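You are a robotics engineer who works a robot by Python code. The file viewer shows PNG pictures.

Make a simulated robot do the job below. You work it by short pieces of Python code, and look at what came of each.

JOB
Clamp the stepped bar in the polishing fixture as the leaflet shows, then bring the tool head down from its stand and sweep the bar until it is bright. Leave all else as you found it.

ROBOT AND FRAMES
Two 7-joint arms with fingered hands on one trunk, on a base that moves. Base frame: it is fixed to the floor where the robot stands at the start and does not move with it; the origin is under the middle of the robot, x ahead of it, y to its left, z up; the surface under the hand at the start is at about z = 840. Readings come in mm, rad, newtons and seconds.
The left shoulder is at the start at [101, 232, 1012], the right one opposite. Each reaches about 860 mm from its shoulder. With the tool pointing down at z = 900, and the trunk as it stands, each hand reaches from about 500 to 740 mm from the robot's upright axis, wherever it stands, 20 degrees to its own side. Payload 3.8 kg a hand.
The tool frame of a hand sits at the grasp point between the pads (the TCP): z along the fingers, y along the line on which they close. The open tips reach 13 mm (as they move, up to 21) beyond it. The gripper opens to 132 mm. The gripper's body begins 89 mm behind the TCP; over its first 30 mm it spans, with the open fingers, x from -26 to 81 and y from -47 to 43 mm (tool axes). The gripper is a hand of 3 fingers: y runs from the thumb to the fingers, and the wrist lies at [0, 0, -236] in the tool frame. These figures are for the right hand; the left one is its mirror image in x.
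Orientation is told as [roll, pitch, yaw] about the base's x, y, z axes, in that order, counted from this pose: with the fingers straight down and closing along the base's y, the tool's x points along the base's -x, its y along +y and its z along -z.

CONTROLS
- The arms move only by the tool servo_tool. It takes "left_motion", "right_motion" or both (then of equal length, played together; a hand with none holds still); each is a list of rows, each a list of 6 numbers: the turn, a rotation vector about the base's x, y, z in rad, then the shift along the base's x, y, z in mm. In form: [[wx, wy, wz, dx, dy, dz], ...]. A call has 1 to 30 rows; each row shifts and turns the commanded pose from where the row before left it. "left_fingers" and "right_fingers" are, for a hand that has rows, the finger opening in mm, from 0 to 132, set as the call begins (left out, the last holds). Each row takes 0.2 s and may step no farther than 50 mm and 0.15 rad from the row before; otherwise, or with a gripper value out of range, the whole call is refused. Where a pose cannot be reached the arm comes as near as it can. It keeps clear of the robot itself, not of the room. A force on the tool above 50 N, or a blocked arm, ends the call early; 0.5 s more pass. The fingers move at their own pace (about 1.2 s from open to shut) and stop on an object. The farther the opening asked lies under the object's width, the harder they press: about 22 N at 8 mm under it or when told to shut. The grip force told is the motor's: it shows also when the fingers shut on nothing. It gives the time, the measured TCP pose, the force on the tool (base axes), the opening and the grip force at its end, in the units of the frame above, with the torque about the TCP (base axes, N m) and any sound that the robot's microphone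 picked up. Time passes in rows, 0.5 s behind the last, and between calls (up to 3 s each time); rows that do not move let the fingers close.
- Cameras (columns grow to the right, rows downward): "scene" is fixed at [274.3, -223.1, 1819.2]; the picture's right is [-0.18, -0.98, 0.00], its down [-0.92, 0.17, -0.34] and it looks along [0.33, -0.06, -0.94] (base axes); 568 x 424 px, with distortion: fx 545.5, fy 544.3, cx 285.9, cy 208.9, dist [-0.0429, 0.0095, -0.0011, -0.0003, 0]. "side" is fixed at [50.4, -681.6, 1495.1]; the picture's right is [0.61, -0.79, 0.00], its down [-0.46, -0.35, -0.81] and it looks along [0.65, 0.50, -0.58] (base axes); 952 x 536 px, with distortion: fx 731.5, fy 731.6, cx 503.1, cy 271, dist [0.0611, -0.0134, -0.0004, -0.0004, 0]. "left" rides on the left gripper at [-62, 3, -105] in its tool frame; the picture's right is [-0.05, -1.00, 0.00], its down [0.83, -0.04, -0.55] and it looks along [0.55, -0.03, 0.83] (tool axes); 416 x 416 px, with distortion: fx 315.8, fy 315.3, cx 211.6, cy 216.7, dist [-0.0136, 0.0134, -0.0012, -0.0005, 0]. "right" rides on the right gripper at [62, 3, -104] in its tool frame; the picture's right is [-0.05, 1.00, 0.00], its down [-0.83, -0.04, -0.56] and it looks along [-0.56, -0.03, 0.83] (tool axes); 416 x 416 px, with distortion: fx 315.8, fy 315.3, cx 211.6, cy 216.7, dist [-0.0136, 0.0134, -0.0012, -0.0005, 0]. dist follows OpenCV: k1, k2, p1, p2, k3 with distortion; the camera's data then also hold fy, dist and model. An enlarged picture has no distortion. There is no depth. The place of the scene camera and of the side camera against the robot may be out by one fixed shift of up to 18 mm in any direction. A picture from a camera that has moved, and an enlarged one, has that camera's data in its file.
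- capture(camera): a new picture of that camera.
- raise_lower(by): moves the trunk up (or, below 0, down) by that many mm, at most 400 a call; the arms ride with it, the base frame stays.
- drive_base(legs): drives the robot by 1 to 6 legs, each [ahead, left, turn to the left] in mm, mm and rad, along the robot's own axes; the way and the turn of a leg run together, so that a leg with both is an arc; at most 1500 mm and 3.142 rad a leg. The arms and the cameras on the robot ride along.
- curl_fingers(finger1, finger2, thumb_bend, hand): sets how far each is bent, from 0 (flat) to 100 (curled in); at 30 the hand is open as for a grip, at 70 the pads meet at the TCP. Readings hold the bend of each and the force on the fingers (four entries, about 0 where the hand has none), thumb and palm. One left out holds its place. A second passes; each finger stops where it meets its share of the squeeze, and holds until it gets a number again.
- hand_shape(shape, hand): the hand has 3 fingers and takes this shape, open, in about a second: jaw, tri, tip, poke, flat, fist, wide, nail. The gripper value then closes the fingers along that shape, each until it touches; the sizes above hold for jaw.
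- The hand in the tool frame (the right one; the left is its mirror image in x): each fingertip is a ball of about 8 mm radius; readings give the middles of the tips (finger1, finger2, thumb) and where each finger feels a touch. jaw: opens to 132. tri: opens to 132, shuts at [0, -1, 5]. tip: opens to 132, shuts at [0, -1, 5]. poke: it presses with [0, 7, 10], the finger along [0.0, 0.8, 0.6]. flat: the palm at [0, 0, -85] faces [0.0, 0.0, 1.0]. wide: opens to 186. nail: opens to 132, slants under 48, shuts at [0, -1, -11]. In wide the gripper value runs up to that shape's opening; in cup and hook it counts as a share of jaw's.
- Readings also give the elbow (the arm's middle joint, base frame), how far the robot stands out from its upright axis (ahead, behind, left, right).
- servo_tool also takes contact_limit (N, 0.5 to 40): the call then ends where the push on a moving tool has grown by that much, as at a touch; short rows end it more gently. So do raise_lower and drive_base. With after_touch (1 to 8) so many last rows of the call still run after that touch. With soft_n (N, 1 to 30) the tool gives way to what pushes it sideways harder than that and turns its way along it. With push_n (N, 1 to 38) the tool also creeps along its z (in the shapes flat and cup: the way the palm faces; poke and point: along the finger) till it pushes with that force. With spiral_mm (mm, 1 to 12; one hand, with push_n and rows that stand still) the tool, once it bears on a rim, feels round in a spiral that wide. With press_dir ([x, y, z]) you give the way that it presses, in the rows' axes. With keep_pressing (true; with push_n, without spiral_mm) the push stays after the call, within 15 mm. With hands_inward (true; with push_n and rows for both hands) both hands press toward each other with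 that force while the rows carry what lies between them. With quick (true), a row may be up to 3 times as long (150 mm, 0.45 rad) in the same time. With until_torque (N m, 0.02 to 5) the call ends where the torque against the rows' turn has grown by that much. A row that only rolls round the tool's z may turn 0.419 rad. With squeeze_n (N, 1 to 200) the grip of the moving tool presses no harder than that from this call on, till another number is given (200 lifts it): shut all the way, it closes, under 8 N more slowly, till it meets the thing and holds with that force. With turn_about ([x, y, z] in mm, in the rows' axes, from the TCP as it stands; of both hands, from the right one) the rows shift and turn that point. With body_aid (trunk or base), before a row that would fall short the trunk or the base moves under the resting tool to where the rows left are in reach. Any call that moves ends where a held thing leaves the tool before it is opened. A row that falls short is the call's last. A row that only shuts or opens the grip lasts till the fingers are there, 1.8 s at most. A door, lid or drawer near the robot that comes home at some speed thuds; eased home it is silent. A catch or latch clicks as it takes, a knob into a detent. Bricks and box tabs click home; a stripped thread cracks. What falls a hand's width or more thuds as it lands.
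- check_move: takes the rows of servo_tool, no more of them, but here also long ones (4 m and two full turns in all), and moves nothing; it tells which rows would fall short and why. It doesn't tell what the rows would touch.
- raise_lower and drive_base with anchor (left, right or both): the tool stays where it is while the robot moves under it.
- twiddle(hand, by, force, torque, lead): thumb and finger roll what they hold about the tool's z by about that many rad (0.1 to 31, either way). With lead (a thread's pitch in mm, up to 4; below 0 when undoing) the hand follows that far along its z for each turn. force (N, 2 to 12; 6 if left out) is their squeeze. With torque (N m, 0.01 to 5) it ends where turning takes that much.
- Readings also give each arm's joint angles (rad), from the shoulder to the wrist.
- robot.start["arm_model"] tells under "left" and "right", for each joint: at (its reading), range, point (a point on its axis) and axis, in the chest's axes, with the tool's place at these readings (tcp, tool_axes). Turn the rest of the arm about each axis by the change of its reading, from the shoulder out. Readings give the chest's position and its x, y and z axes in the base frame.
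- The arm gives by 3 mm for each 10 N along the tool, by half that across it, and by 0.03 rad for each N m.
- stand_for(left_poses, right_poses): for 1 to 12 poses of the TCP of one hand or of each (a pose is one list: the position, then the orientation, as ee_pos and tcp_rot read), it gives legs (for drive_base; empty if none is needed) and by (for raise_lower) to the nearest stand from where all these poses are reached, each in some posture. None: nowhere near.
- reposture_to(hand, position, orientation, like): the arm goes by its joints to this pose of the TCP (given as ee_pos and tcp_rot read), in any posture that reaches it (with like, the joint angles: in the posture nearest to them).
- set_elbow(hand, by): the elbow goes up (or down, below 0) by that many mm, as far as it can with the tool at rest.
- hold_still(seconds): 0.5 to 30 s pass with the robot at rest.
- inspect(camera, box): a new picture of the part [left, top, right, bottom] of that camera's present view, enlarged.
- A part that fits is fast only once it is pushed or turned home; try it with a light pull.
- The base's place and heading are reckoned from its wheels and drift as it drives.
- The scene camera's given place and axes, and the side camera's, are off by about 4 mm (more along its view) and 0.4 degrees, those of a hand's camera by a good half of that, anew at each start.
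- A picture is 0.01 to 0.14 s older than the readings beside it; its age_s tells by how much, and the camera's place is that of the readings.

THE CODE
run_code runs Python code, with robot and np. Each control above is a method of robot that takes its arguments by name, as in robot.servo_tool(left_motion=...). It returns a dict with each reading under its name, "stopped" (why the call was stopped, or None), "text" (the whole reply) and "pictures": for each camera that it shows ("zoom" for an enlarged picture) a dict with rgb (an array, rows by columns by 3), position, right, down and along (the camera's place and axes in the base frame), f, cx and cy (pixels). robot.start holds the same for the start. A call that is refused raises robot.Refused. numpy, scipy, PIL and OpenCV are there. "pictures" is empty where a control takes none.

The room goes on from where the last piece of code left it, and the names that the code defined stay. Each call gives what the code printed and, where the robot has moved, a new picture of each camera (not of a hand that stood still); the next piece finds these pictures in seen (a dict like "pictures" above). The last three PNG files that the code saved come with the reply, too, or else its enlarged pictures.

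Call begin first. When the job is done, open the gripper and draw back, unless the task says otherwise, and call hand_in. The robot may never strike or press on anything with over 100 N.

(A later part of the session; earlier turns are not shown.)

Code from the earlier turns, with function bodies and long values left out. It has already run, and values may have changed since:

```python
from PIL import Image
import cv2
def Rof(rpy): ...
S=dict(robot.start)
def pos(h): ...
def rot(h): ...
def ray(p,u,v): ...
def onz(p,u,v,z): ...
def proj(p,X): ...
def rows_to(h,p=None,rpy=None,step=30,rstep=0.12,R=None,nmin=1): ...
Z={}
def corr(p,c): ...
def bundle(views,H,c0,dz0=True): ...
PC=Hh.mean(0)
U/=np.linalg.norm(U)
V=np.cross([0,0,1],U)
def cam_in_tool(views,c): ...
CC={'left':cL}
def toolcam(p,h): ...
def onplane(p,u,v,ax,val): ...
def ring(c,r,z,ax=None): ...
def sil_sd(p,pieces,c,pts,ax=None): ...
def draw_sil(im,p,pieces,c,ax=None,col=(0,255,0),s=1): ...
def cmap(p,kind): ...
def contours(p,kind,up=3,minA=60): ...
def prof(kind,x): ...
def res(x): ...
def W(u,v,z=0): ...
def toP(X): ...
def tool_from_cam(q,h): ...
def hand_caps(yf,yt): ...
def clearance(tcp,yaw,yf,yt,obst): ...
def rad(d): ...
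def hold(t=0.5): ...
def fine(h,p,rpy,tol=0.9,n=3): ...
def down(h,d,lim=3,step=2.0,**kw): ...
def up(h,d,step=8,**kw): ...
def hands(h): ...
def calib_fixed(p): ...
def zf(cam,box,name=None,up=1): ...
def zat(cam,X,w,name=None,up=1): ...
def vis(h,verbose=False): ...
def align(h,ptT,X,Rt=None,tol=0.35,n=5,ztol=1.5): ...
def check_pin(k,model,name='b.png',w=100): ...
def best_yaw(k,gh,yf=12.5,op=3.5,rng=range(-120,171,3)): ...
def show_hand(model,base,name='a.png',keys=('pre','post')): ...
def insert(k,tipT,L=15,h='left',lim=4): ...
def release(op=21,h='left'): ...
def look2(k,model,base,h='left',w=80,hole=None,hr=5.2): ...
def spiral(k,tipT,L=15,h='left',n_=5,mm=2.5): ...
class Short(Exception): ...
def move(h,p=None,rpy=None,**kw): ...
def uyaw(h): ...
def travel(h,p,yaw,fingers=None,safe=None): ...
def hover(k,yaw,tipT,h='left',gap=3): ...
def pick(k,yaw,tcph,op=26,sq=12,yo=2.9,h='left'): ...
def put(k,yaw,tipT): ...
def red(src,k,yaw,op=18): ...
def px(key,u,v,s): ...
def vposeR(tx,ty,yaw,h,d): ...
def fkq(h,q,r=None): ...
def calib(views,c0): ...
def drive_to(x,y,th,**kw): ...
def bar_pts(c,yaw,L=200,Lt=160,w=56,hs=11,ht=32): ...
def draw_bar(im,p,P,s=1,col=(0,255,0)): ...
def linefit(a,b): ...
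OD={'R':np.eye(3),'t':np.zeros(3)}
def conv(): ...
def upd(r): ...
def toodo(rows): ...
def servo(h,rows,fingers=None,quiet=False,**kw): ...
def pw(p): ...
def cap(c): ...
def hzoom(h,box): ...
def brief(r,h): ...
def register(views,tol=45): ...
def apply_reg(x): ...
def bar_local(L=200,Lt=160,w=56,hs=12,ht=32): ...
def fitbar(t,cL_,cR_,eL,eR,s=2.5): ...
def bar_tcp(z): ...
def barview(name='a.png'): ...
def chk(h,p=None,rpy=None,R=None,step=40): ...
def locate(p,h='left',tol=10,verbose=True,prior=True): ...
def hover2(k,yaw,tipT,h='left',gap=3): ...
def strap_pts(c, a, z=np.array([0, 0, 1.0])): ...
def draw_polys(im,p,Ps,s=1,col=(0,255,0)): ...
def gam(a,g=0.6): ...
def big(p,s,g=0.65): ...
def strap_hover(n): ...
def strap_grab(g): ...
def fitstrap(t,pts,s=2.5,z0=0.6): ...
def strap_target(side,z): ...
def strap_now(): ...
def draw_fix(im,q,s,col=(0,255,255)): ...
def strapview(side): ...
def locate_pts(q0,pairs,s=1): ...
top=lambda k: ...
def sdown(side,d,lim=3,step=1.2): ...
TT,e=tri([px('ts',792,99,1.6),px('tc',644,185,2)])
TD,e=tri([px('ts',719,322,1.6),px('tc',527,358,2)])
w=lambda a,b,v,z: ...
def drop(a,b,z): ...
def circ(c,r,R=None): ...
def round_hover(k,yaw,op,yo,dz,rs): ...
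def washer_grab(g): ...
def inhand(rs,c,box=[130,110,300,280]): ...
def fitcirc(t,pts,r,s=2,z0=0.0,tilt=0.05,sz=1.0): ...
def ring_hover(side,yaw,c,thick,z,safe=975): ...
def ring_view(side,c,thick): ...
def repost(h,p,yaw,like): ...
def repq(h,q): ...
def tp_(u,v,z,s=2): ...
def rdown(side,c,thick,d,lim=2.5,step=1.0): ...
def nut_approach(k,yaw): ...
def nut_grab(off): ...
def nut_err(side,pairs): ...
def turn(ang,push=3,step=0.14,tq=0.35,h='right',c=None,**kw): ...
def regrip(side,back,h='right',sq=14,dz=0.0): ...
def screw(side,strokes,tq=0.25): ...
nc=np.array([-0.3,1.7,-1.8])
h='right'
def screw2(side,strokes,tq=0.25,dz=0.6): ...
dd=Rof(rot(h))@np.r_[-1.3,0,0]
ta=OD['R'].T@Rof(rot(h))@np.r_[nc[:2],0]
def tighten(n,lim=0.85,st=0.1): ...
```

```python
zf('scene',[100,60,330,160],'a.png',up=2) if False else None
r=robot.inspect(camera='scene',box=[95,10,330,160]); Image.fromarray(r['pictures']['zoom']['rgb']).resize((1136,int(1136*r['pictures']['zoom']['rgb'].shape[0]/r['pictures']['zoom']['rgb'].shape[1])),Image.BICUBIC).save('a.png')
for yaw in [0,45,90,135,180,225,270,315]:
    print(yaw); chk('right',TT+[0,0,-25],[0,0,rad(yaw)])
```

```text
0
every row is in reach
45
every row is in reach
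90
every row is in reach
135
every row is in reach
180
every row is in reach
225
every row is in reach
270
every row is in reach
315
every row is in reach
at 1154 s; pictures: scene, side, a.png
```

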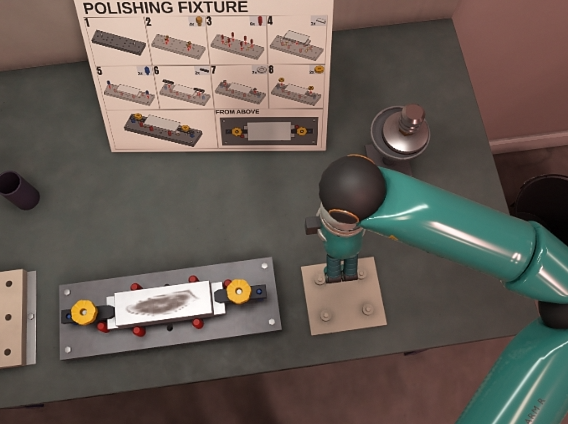

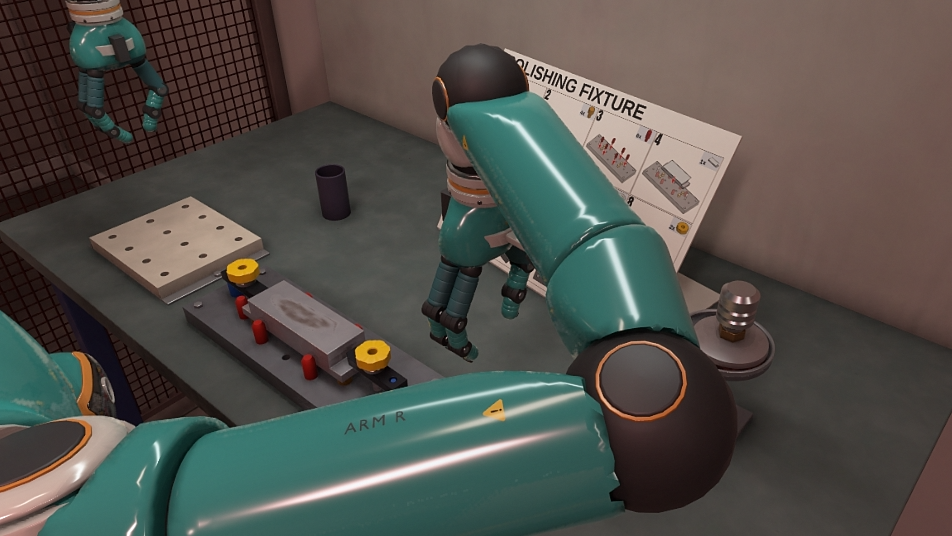

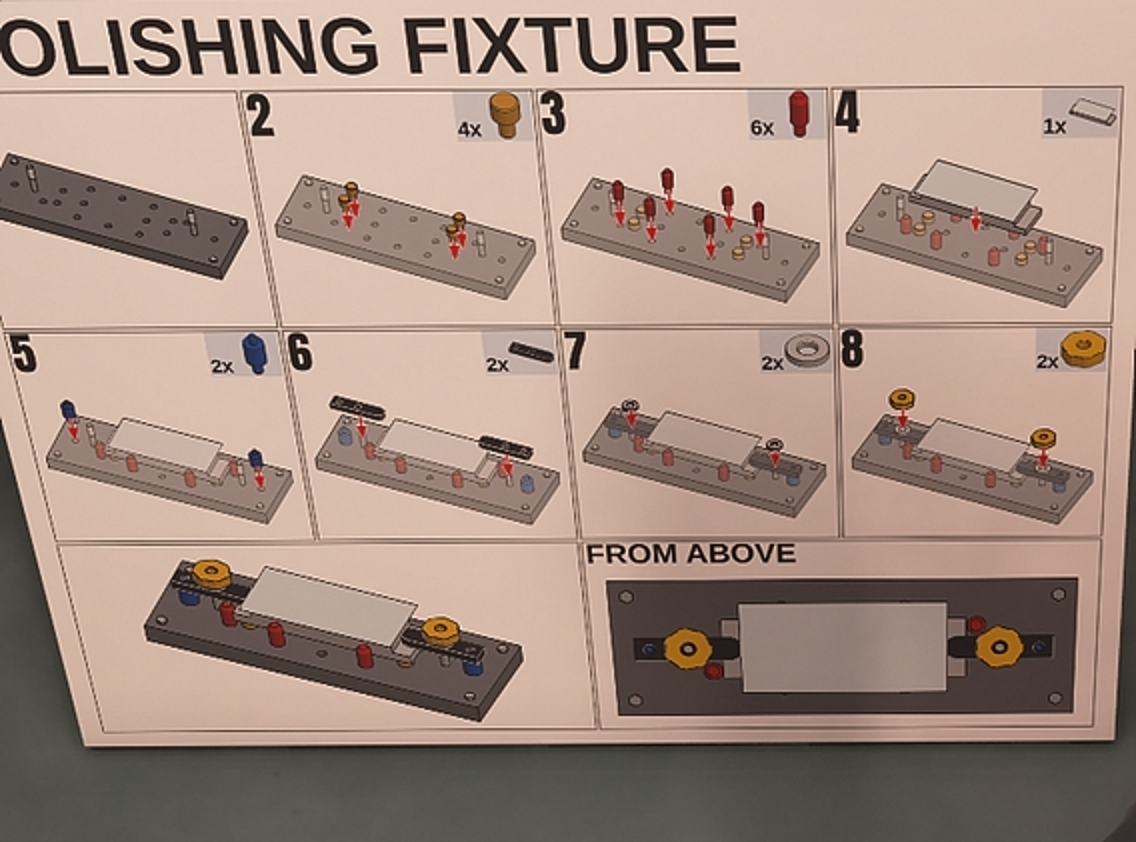

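```python
h='right'
print(chk(h,TT+[0,0,70],[0,0,rad(87)]))
r=robot.check_move(right_motion=toodo(rows_to(h,TT+[0,0,70],[0,0,rad(87)],40,0.14,None))); print(r['text'])
print(S['right_joint angles'],S['chest position'])
move(h,[470,-330,1110],[0,0,rad(87)],step=20)
r=upd(robot.hand_shape(shape='jaw',hand='right'))
move(h,TT+[-10,0,65],[0,0,rad(87)],step=25,fingers=80); hold()
print(pos(h),S['right_joint angles'],S['chest position'],S['right_fingertips'])
q=corr(cap('right'),CC['right']); im=big(q,2.3)
draw_polys(im,q,[circ(TT,19),circ(TT+[0,0,-50],19),circ(TD,52.5),circ(np.r_[TT[:2],974],39)],2.3); Image.fromarray(im).save('a.png'); Z['q']=q
```

```text
right hand would fall short: row 7 (row 7: the arm is stretched; short by 4.0 mm and 0.0 rad; no clear posture reaches the last pose from here; it does with the base 100.0 mm ahead and 0.0 to the left; it does with the tool turned by [-0.017, -0.262, 0.0] rad about the base axes; with body_aid the r
False
right hand would fall short: row 7 (row 7: the arm is stretched; short by 4.0 mm and 0.0 rad; no clear posture reaches the last pose from here; it does with the base 100.0 mm ahead and 0.0 to the left; it does with the tool turned by [-0.017, -0.262, 0.0] rad about the base axes; with body_aid the robot looks for a place from which the rows are in reach)
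right fingertips at the last pose, as now bent (base frame): [[623.0, -528.0, 1106.0], [625.0, -504.0, 1106.0], [695.0, -520.0, 1107.0]]
[1.81, 1.363, -1.018, 1.957, -1.293, 1.766, 1.129] [48.1, -103.9, 1123.4]
[ 653.97 -507.06 1106.6 ] [2.154, 0.979, -1.354, 0.405, -1.543, 1.913, -0.024] [50.8, -104.5, 1121.5] [[12.4, 47.7, 4.7], [-11.3, 48.2, 4.7], [0.1, -49.3, 3.3]]
at 1161 s; pictures: scene, right, side, a.png
```

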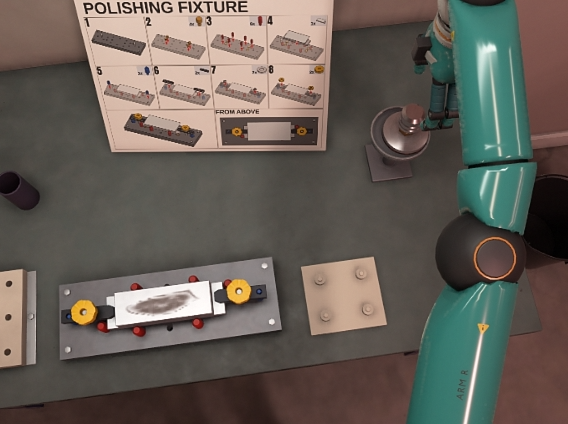

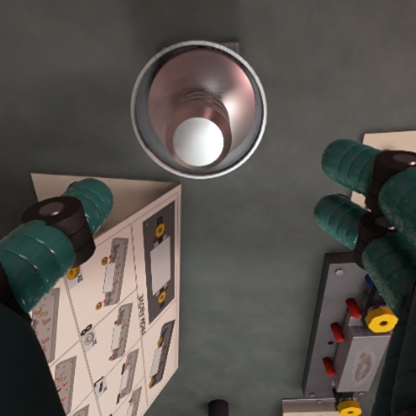

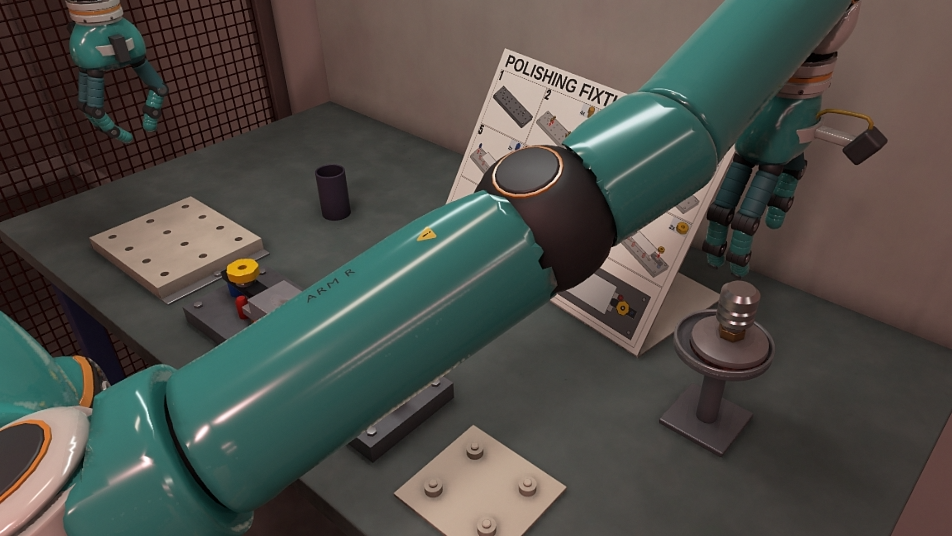

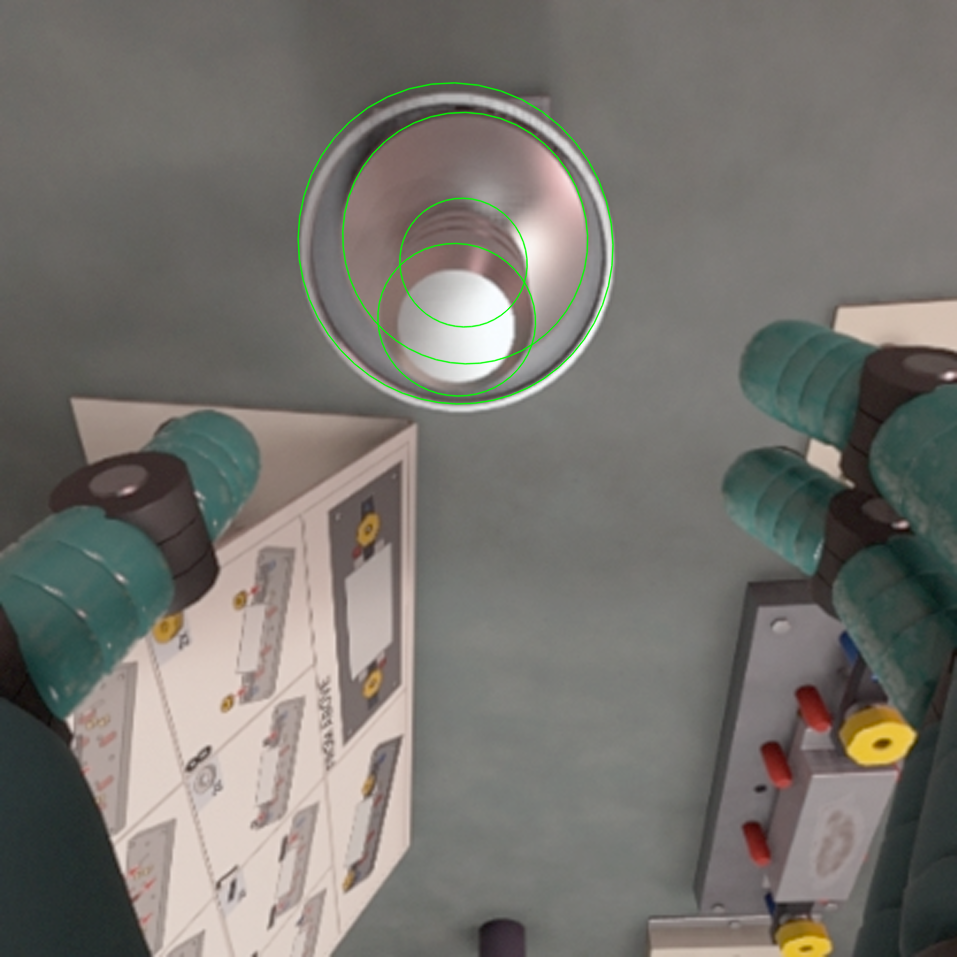

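```python
z=zat('side',TT+[0,0,-50],190)
im=big(z,1); 
polys=[circ(np.r_[TT[:2],zz],r_) for zz,r_ in [(1042,14.5),(1036,18),(1000,18),(974,39),(964.4,39)]]
Image.fromarray(z['rgb']).save('a.png')
draw_polys(im,z,polys,1); Image.fromarray(im).save('b.png')
full,zz,t,_=hzoom('right',[120,30,280,190]); zz=corr(zz,CC['right']); Z['tz']=zz
Image.fromarray(big(zz,2)).save('c.png')
```

```text
at 1161 s; pictures: a.png, b.png, c.png
```

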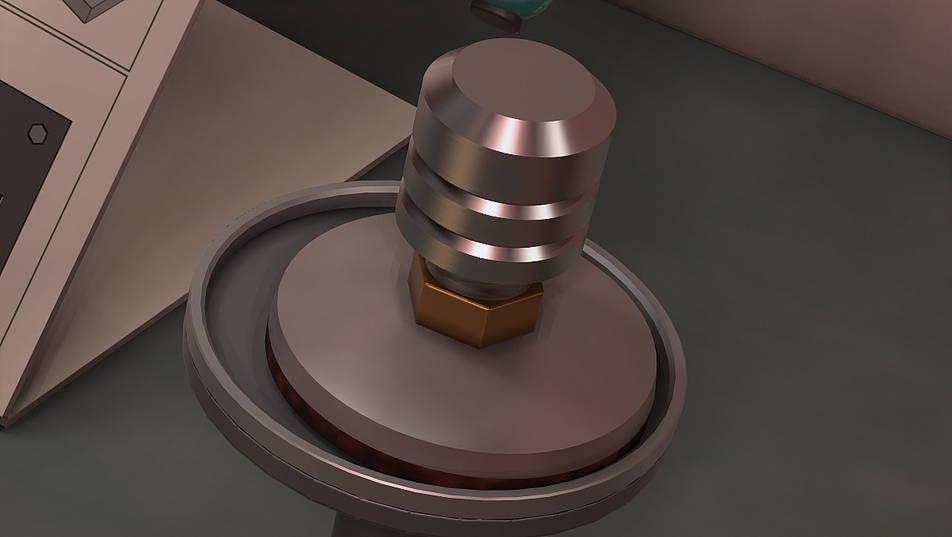

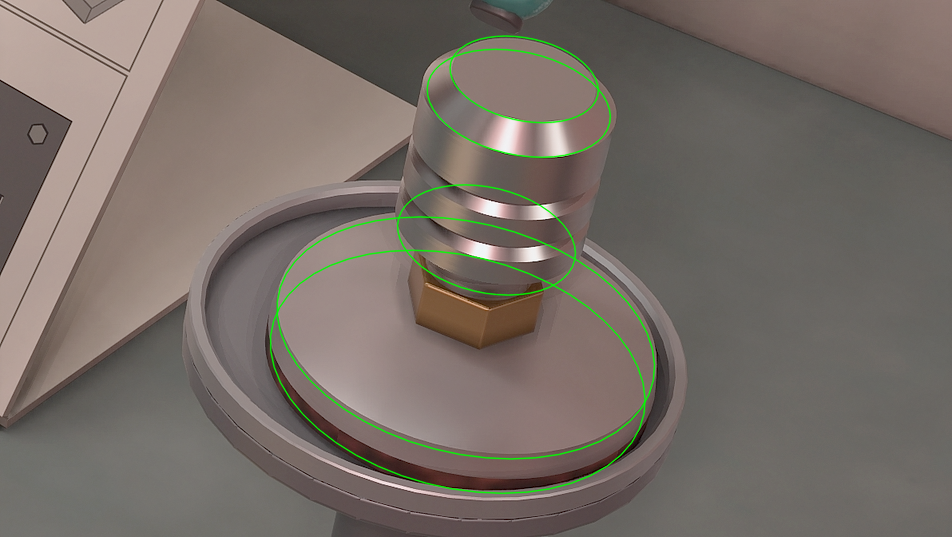

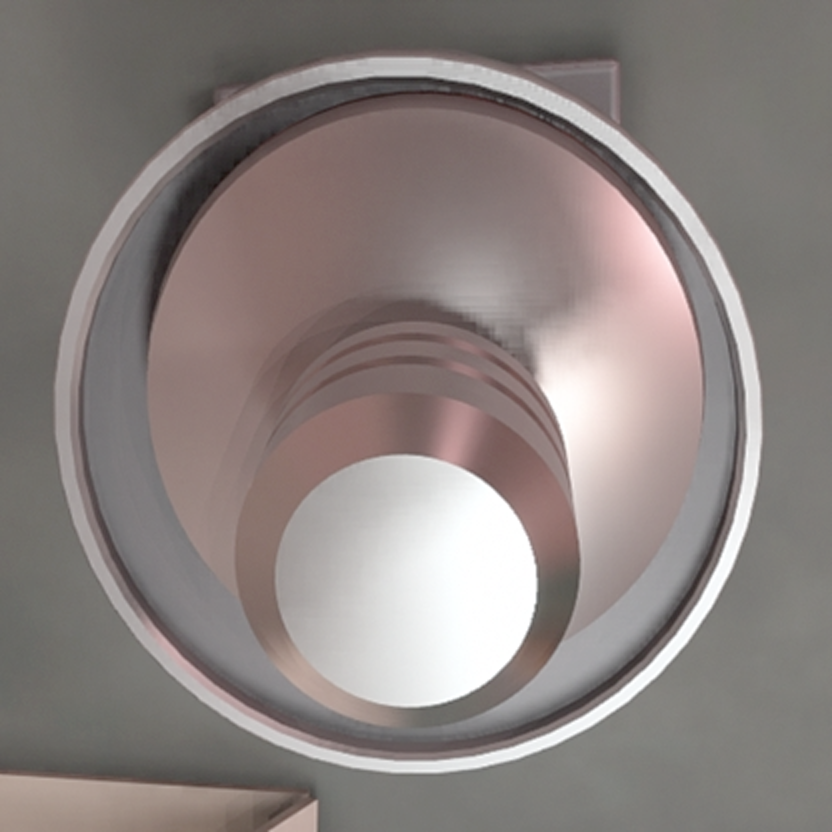

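```python
yaw=rad(177.2)
move(h,TT+[-10,0,45],[0,0,yaw],step=15,fingers=66); hold()
full,zz2,t,_=hzoom('right',[130,70,300,240]); zz2=corr(zz2,CC['right']); Z['tz2']=zz2
im=big(zz2,2); draw_polys(im,zz2,[circ(TT,14.2),circ(np.r_[TT[:2],974],39)],2); Image.fromarray(im).save('a.png')
print(pos(h),S['right_joint angles'],S['right_fingertips'])
```

```text
[ 651.96 -506.69 1086.  ] [2.094, 1.051, -1.323, 0.576, -1.529, 1.887, -1.518] [[11.9, 41.1, 4.9], [-12.1, 41.2, 5.2], [-0.6, -41.7, 3.4]]
at 1165 s; pictures: scene, right, side, a.png
```

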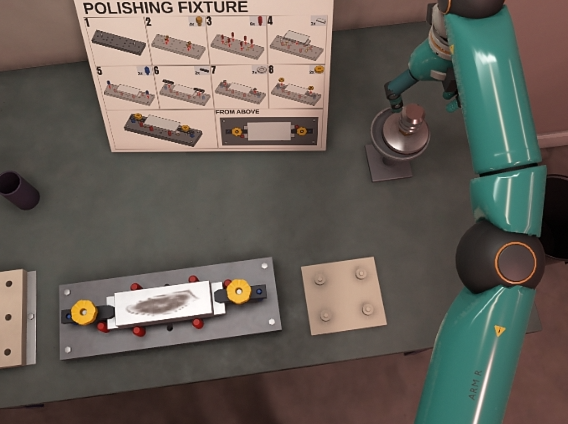

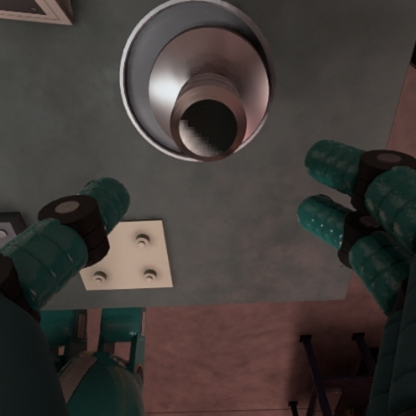

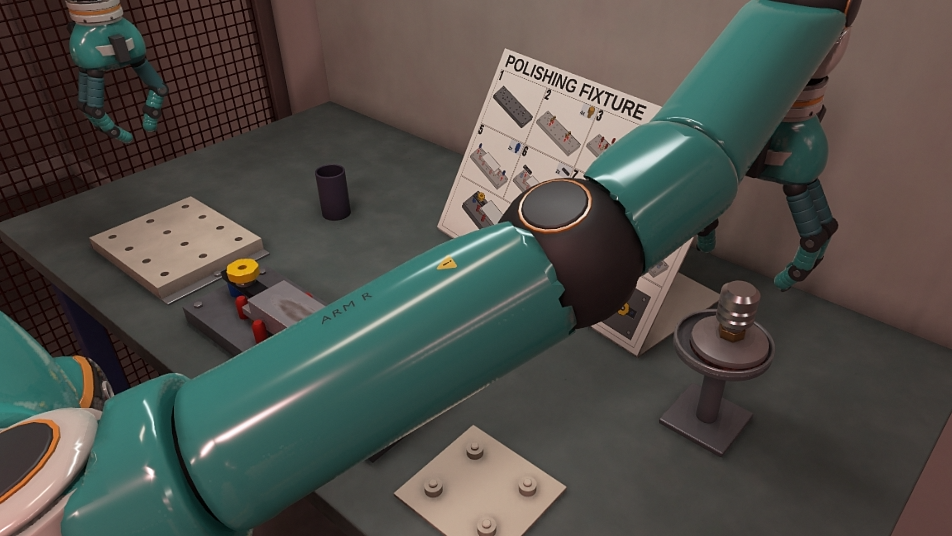

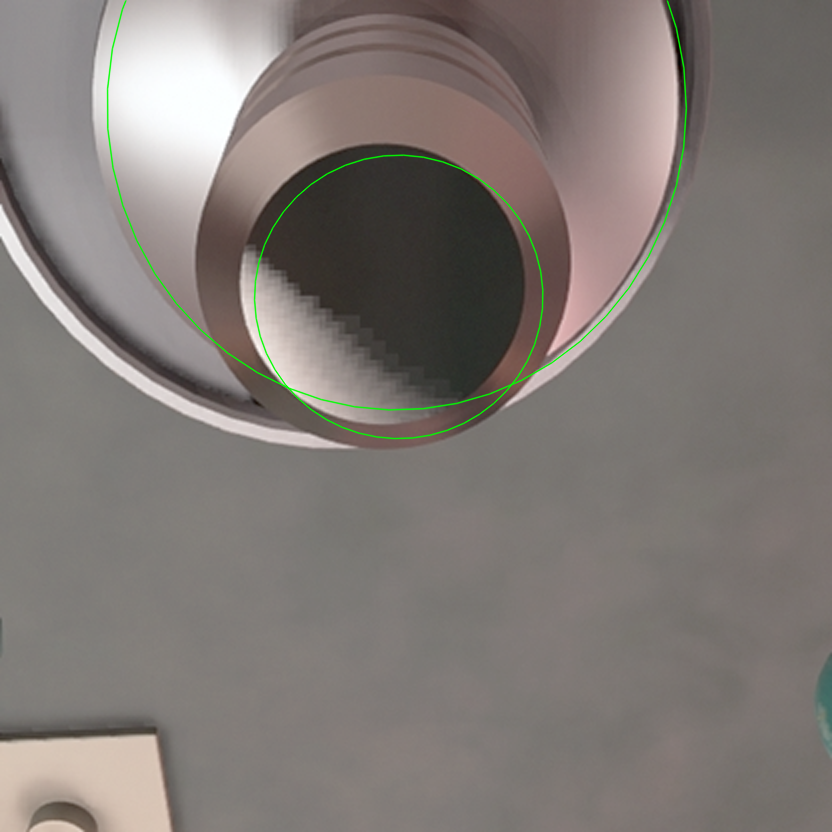

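```python
o1,d1=ray(Z['tz'],406/2-.25,580.5/2-.25); o2,d2=ray(Z['tz2'],382.5/2-.25,283.5/2-.25)
A=sum(np.eye(3)-np.outer(d,d)/(d@d) for d in (d1,d2)); b=sum((np.eye(3)-np.outer(d,d)/(d@d))@o for o,d in ((o1,d1),(o2,d2)))
print(np.linalg.solve(A,b), onz(Z['tz'],406/2-.25,580.5/2-.25,1042),onz(Z['tz2'],382.5/2-.25,283.5/2-.25,1042))
TT2=onz(Z['tz2'],382.5/2-.25,283.5/2-.25,1042)
g=TT2-Rof([0,0,yaw])@[0,1.4,0]; g[2]=1014.5
move(h,g+[0,0,48],[0,0,yaw],step=8); hold(); e=g-pos(h); print(e)
r=down(h,pos(h)[2]-g[2],lim=3,step=3); hold(); print(pos(h)-g,S['right_joint angles'])
inhand([14.2],[0,1.4,-27.5],box=[120,130,320,330])
zat('side',TT+[0,0,-30],190,'b.png')
```

```text
[ 663.7  -505.99 1038.07] [ 663.16 -507.12 1042.  ] [ 665.18 -506.39 1042.  ]
[ -0.98  -1.07 -48.4 ]
[right] t=1171.6 pos=[ 666.5 -506.7 1018. ] rot=[ -0.1  -0.1 177. ] F=[-0.8, -0.7, 0.1] T=[0.0, -0.01, -0.02] gap=66.0 gf=0.1
[ 1.11 -1.73  1.  ] [1.955, 1.063, -1.302, 0.661, -1.501, 1.759, -1.466]
at 1172 s; pictures: scene, right, side, a.png, b.png
```

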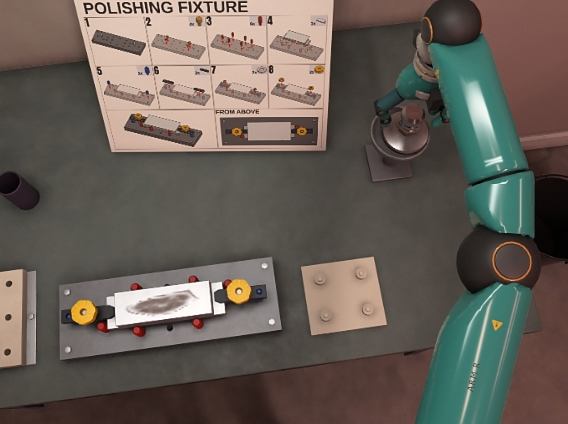

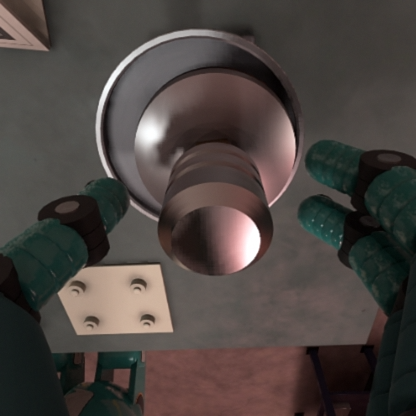

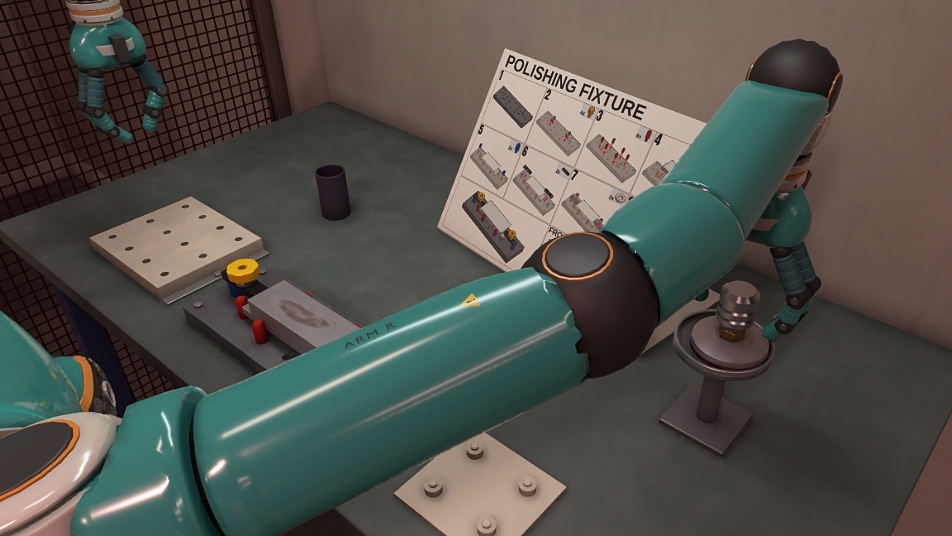

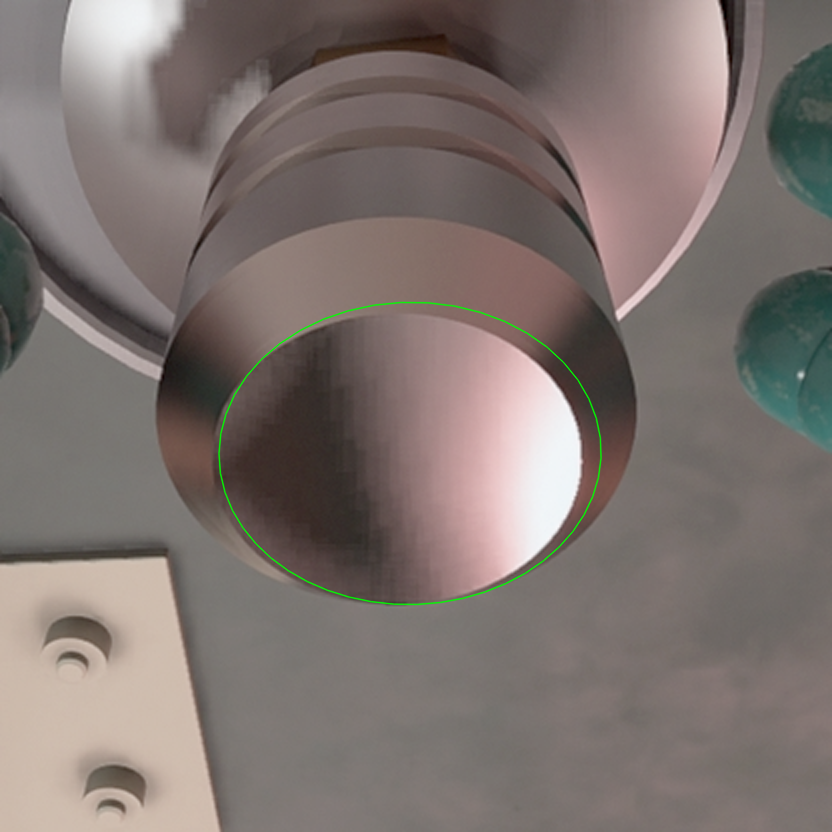

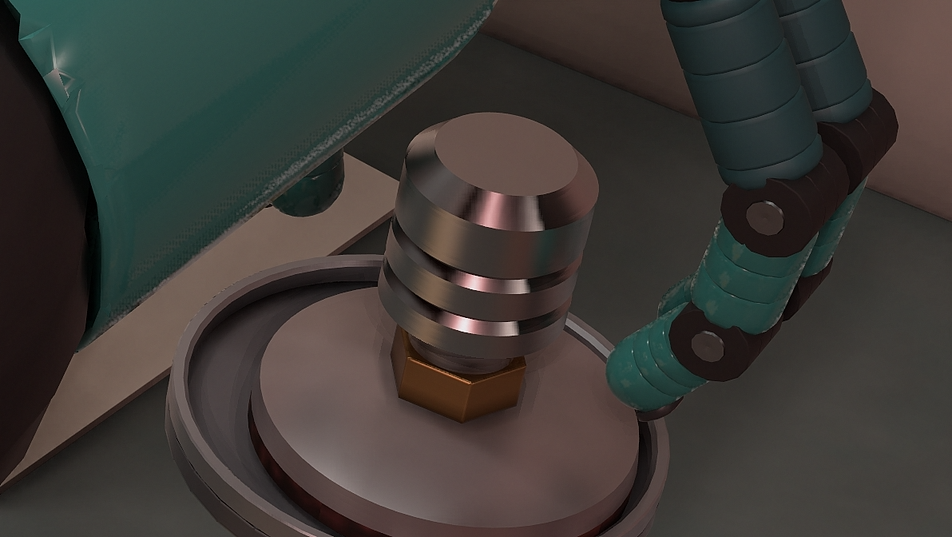

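```python
dd=Rof(rot(h))@np.r_[-1.2,-0.9,0]
servo(h,[[0,0,0,dd[0],dd[1],-0.7],[0]*6,[0]*6],quiet=True)
servo(h,[[0]*6]*3,fingers=44,quiet=True)
servo(h,[[0]*6],fingers=0,squeeze_n=200,quiet=True); r=servo(h,[[0]*6]*5); print(r['right_fingertips'],r['right_finger forces'])
GT=dict(p=pos(h).copy(),rot=rot(h).copy(),q=list(S['right_joint angles']))
servo(h,[[0,0,0,0,0,1.5]]*6+[[0]*6]*3)
inhand([14.0],[0,1.4,-26.5],box=[120,130,320,330])
zat('side',TT+[0,0,-40],190,'b.png')
```

```text
[right] t=1176.7 pos=[ 663.9 -504.6 1015. ] rot=[ -0.1  -0.1 177. ] F=[0.1, 1.3, -0.6] T=[-0.04, -0.01, -0.02] gap=25.9 gf=21.7 | right_mean force: [-0.27, 0.64, -0.09] / right_touch: [[8.2, 15.2, 4.3], [-8.8, 15.8, 4.7], [1.3, -16.0, 2.1]]
[[11.3, 21.2, 6.2], [-12.1, 19.4, 5.9], [0.2, -21.2, 4.1]] [10.4, 10.1, 0.0, 0.0, 20.9, 0.0]
[right] t=1178.6 pos=[ 664.  -504.6 1023. ] rot=[ -0.1  -0.1 177. ] F=[0.4, -0.3, -4.9] T=[-0.01, 0.02, 0.04] gap=25.7 gf=22.8 | right_mean force: [0.08, -0.05, -4.42] / right_touch: [[8.9, 15.5, 4.2], [-7.7, 16.1, 5.0], [0.7, -16.1, 4.0]]
at 1179 s; pictures: scene, right, side, a.png, b.png
```

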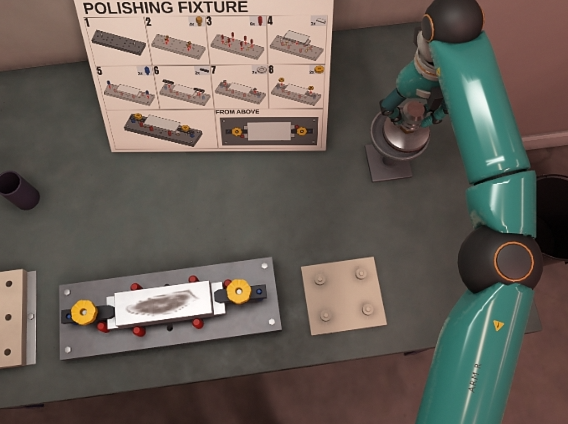

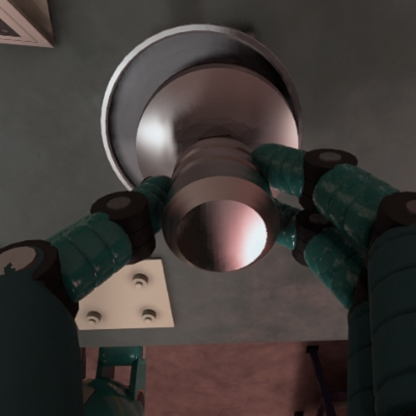

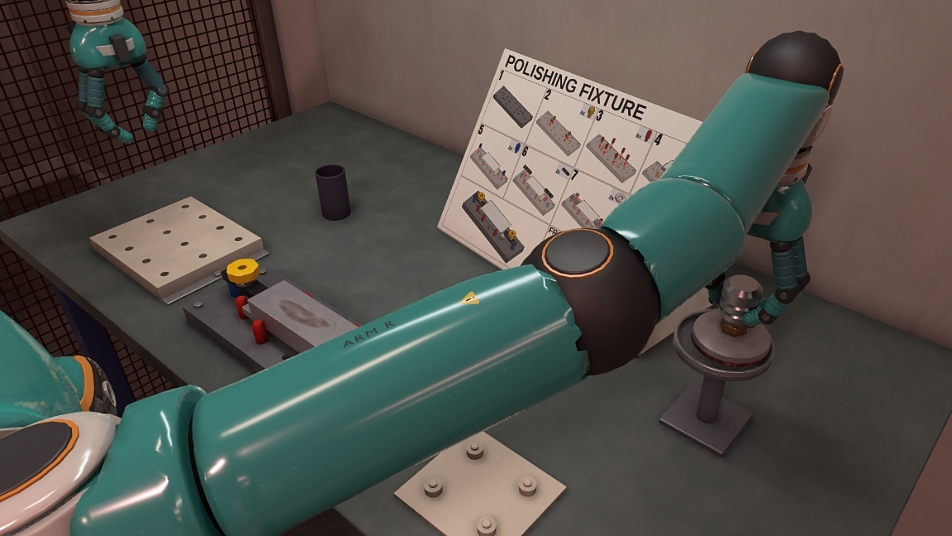

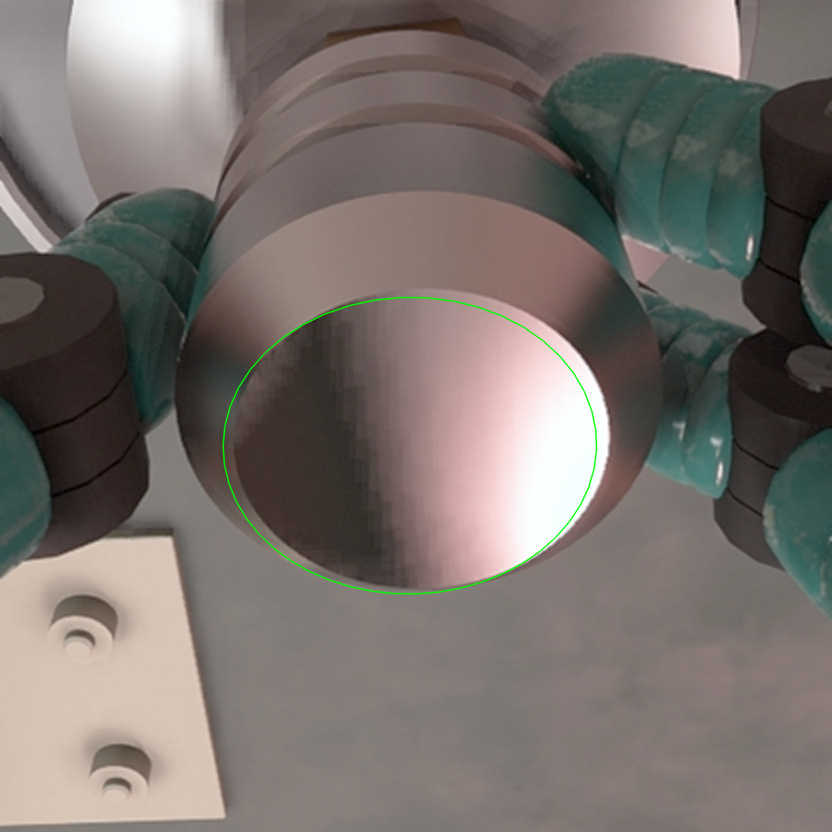

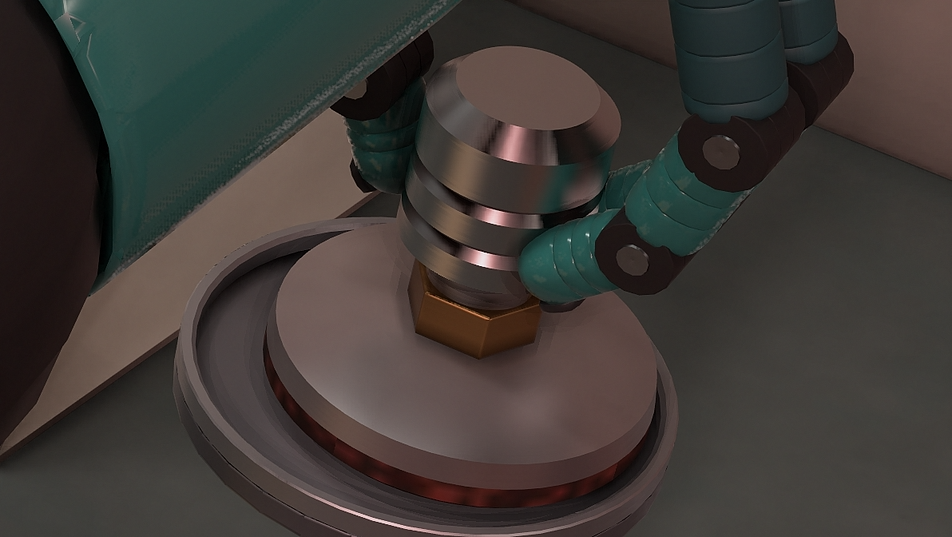

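```python
servo(h,[[0,0,0,0,0,4]]*8+[[0]*6]*2)
move(h,[600,-400,1050],[0,0,yaw],step=12)
move(h,[500,-250,1040],[0,0,yaw],step=15); hold(); brief(S,h)
full,z,t,_=hzoom('right',[100,50,340,290]); Z['t']=t
im=big(t,2); draw_polys(im,t,[circ(np.array([0,1.4,-26.5]),14),circ(np.array([0,1.4,41.]),39)],2); Image.fromarray(im).save('a.png')
z=zat('side',pos(h)+[0,0,-20],190,'b.png'); Z['s']=z
```

```text
[right] t=1180.9 pos=[ 666.2 -504.3 1056. ] rot=[ -0.1  -0.1 177.1] F=[0.0, -0.4, -3.3] T=[0.03, 0.02, -0.02] gap=25.7 gf=22.4 | right_mean force: [-0.22, 0.21, -4.15] / right_touch: [[9.3, 16.4, 5.1], [-9.0, 16.3, 4.4], [1.2, -16.3, 2.8]]
[right] t=1188.2 pos=[ 498.9 -250.7 1040.4] rot=[  0.1  -0.1 177.2] F=[0.3, 0.0, -4.5] T=[0.0, 0.02, -0.02] gap=25.6 gf=22.0 | right_mean force: [0.3, -0.22, -3.87] / right_touch: [[9.5, 16.4, 5.0], [-9.1, 15.9, 5.3], [1.4, -15.7, 2.9]]
at 1188 s; pictures: scene, right, side, a.png, b.png
```

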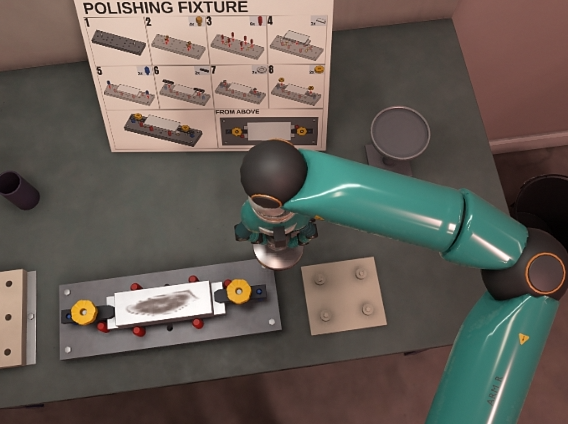

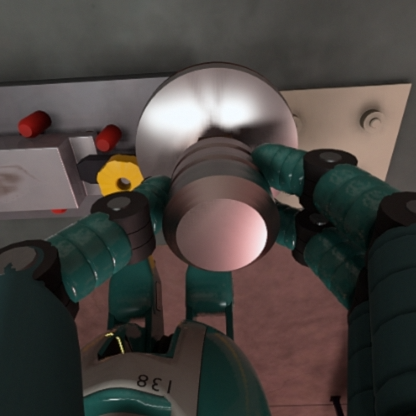

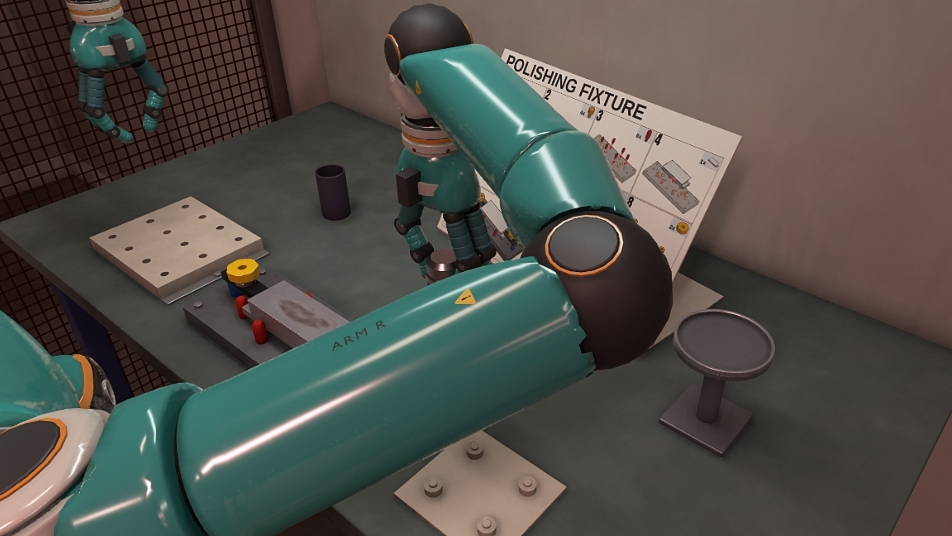

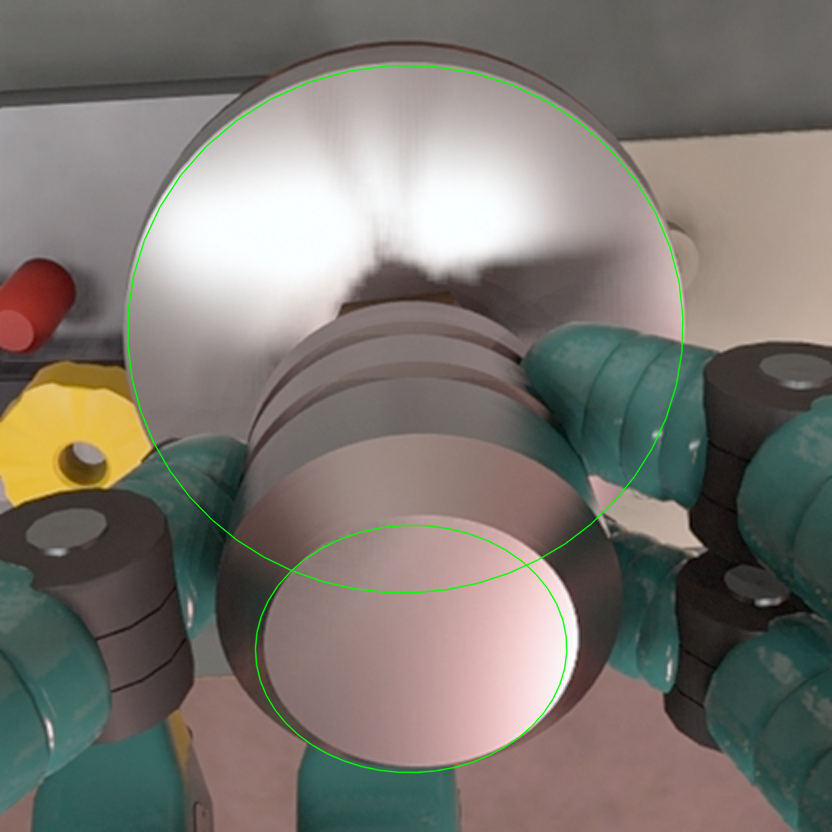

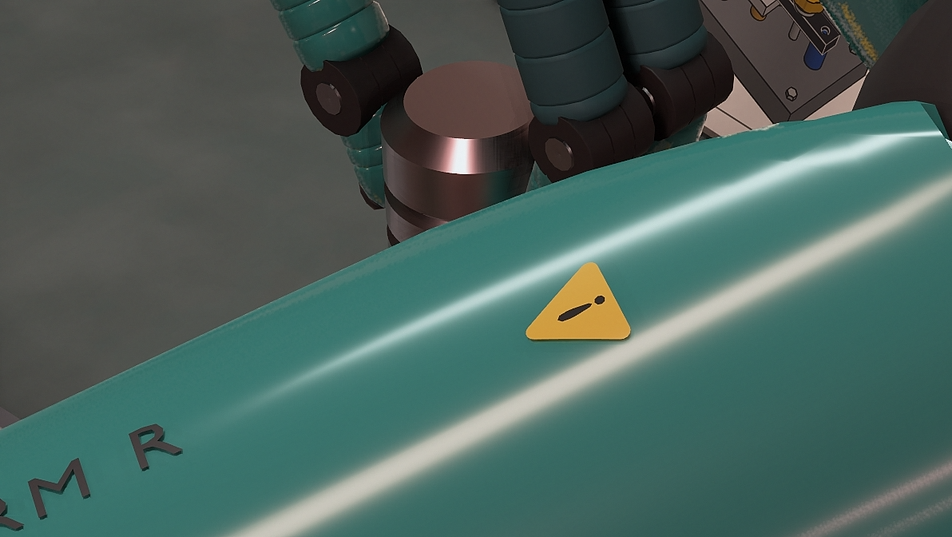

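```python
def rect(cam,w=130,s=5):
    z=zat(cam,W(0,0,44.5),w)
    uu,vv=np.meshgrid(np.arange(-90*s,90*s)/s,-np.arange(-35*s,35*s)/s)
    X=PC+uu[...,None]*U+vv[...,None]*V+np.array([0,0,44.5])
    uv=proj(z,X.reshape(-1,3)).reshape(uu.shape+(2,)).astype(np.float32)
    return cv2.remap(z['rgb'],uv[...,0],uv[...,1],cv2.INTER_LINEAR)
REF=rect('scene'); Image.fromarray(REF).save('b.png')
tc=np.array([0,1.3,55.])
def over(u,v,z): return W(u,v,z)-Rof([0,0,yaw])@tc
move(h,over(0,0,44.5)+[0,0,70],[0,0,yaw],step=15)
move(h,over(0,0,44.5)+[0,0,14],[0,0,yaw],step=10); hold()
print(toP(pos(h)+Rof(rot(h))@tc),S['right_mean force'],S['right_joint angles'])
q=corr(cap('right'),CC['right']); im=big(q,2.3); draw_fix(im,q,2.3); Image.fromarray(im).save('a.png'); Z['q']=q
zat('side',W(0,0,50),260,'c.png')
```

```text
[ 1.14 -3.04 59.95] [-0.21, -0.42, -4.25] [2.124, 0.604, -1.337, 1.653, -1.33, 1.564, 0.003]
at 1195 s; pictures: scene, right, side, b.png, a.png, c.png
```

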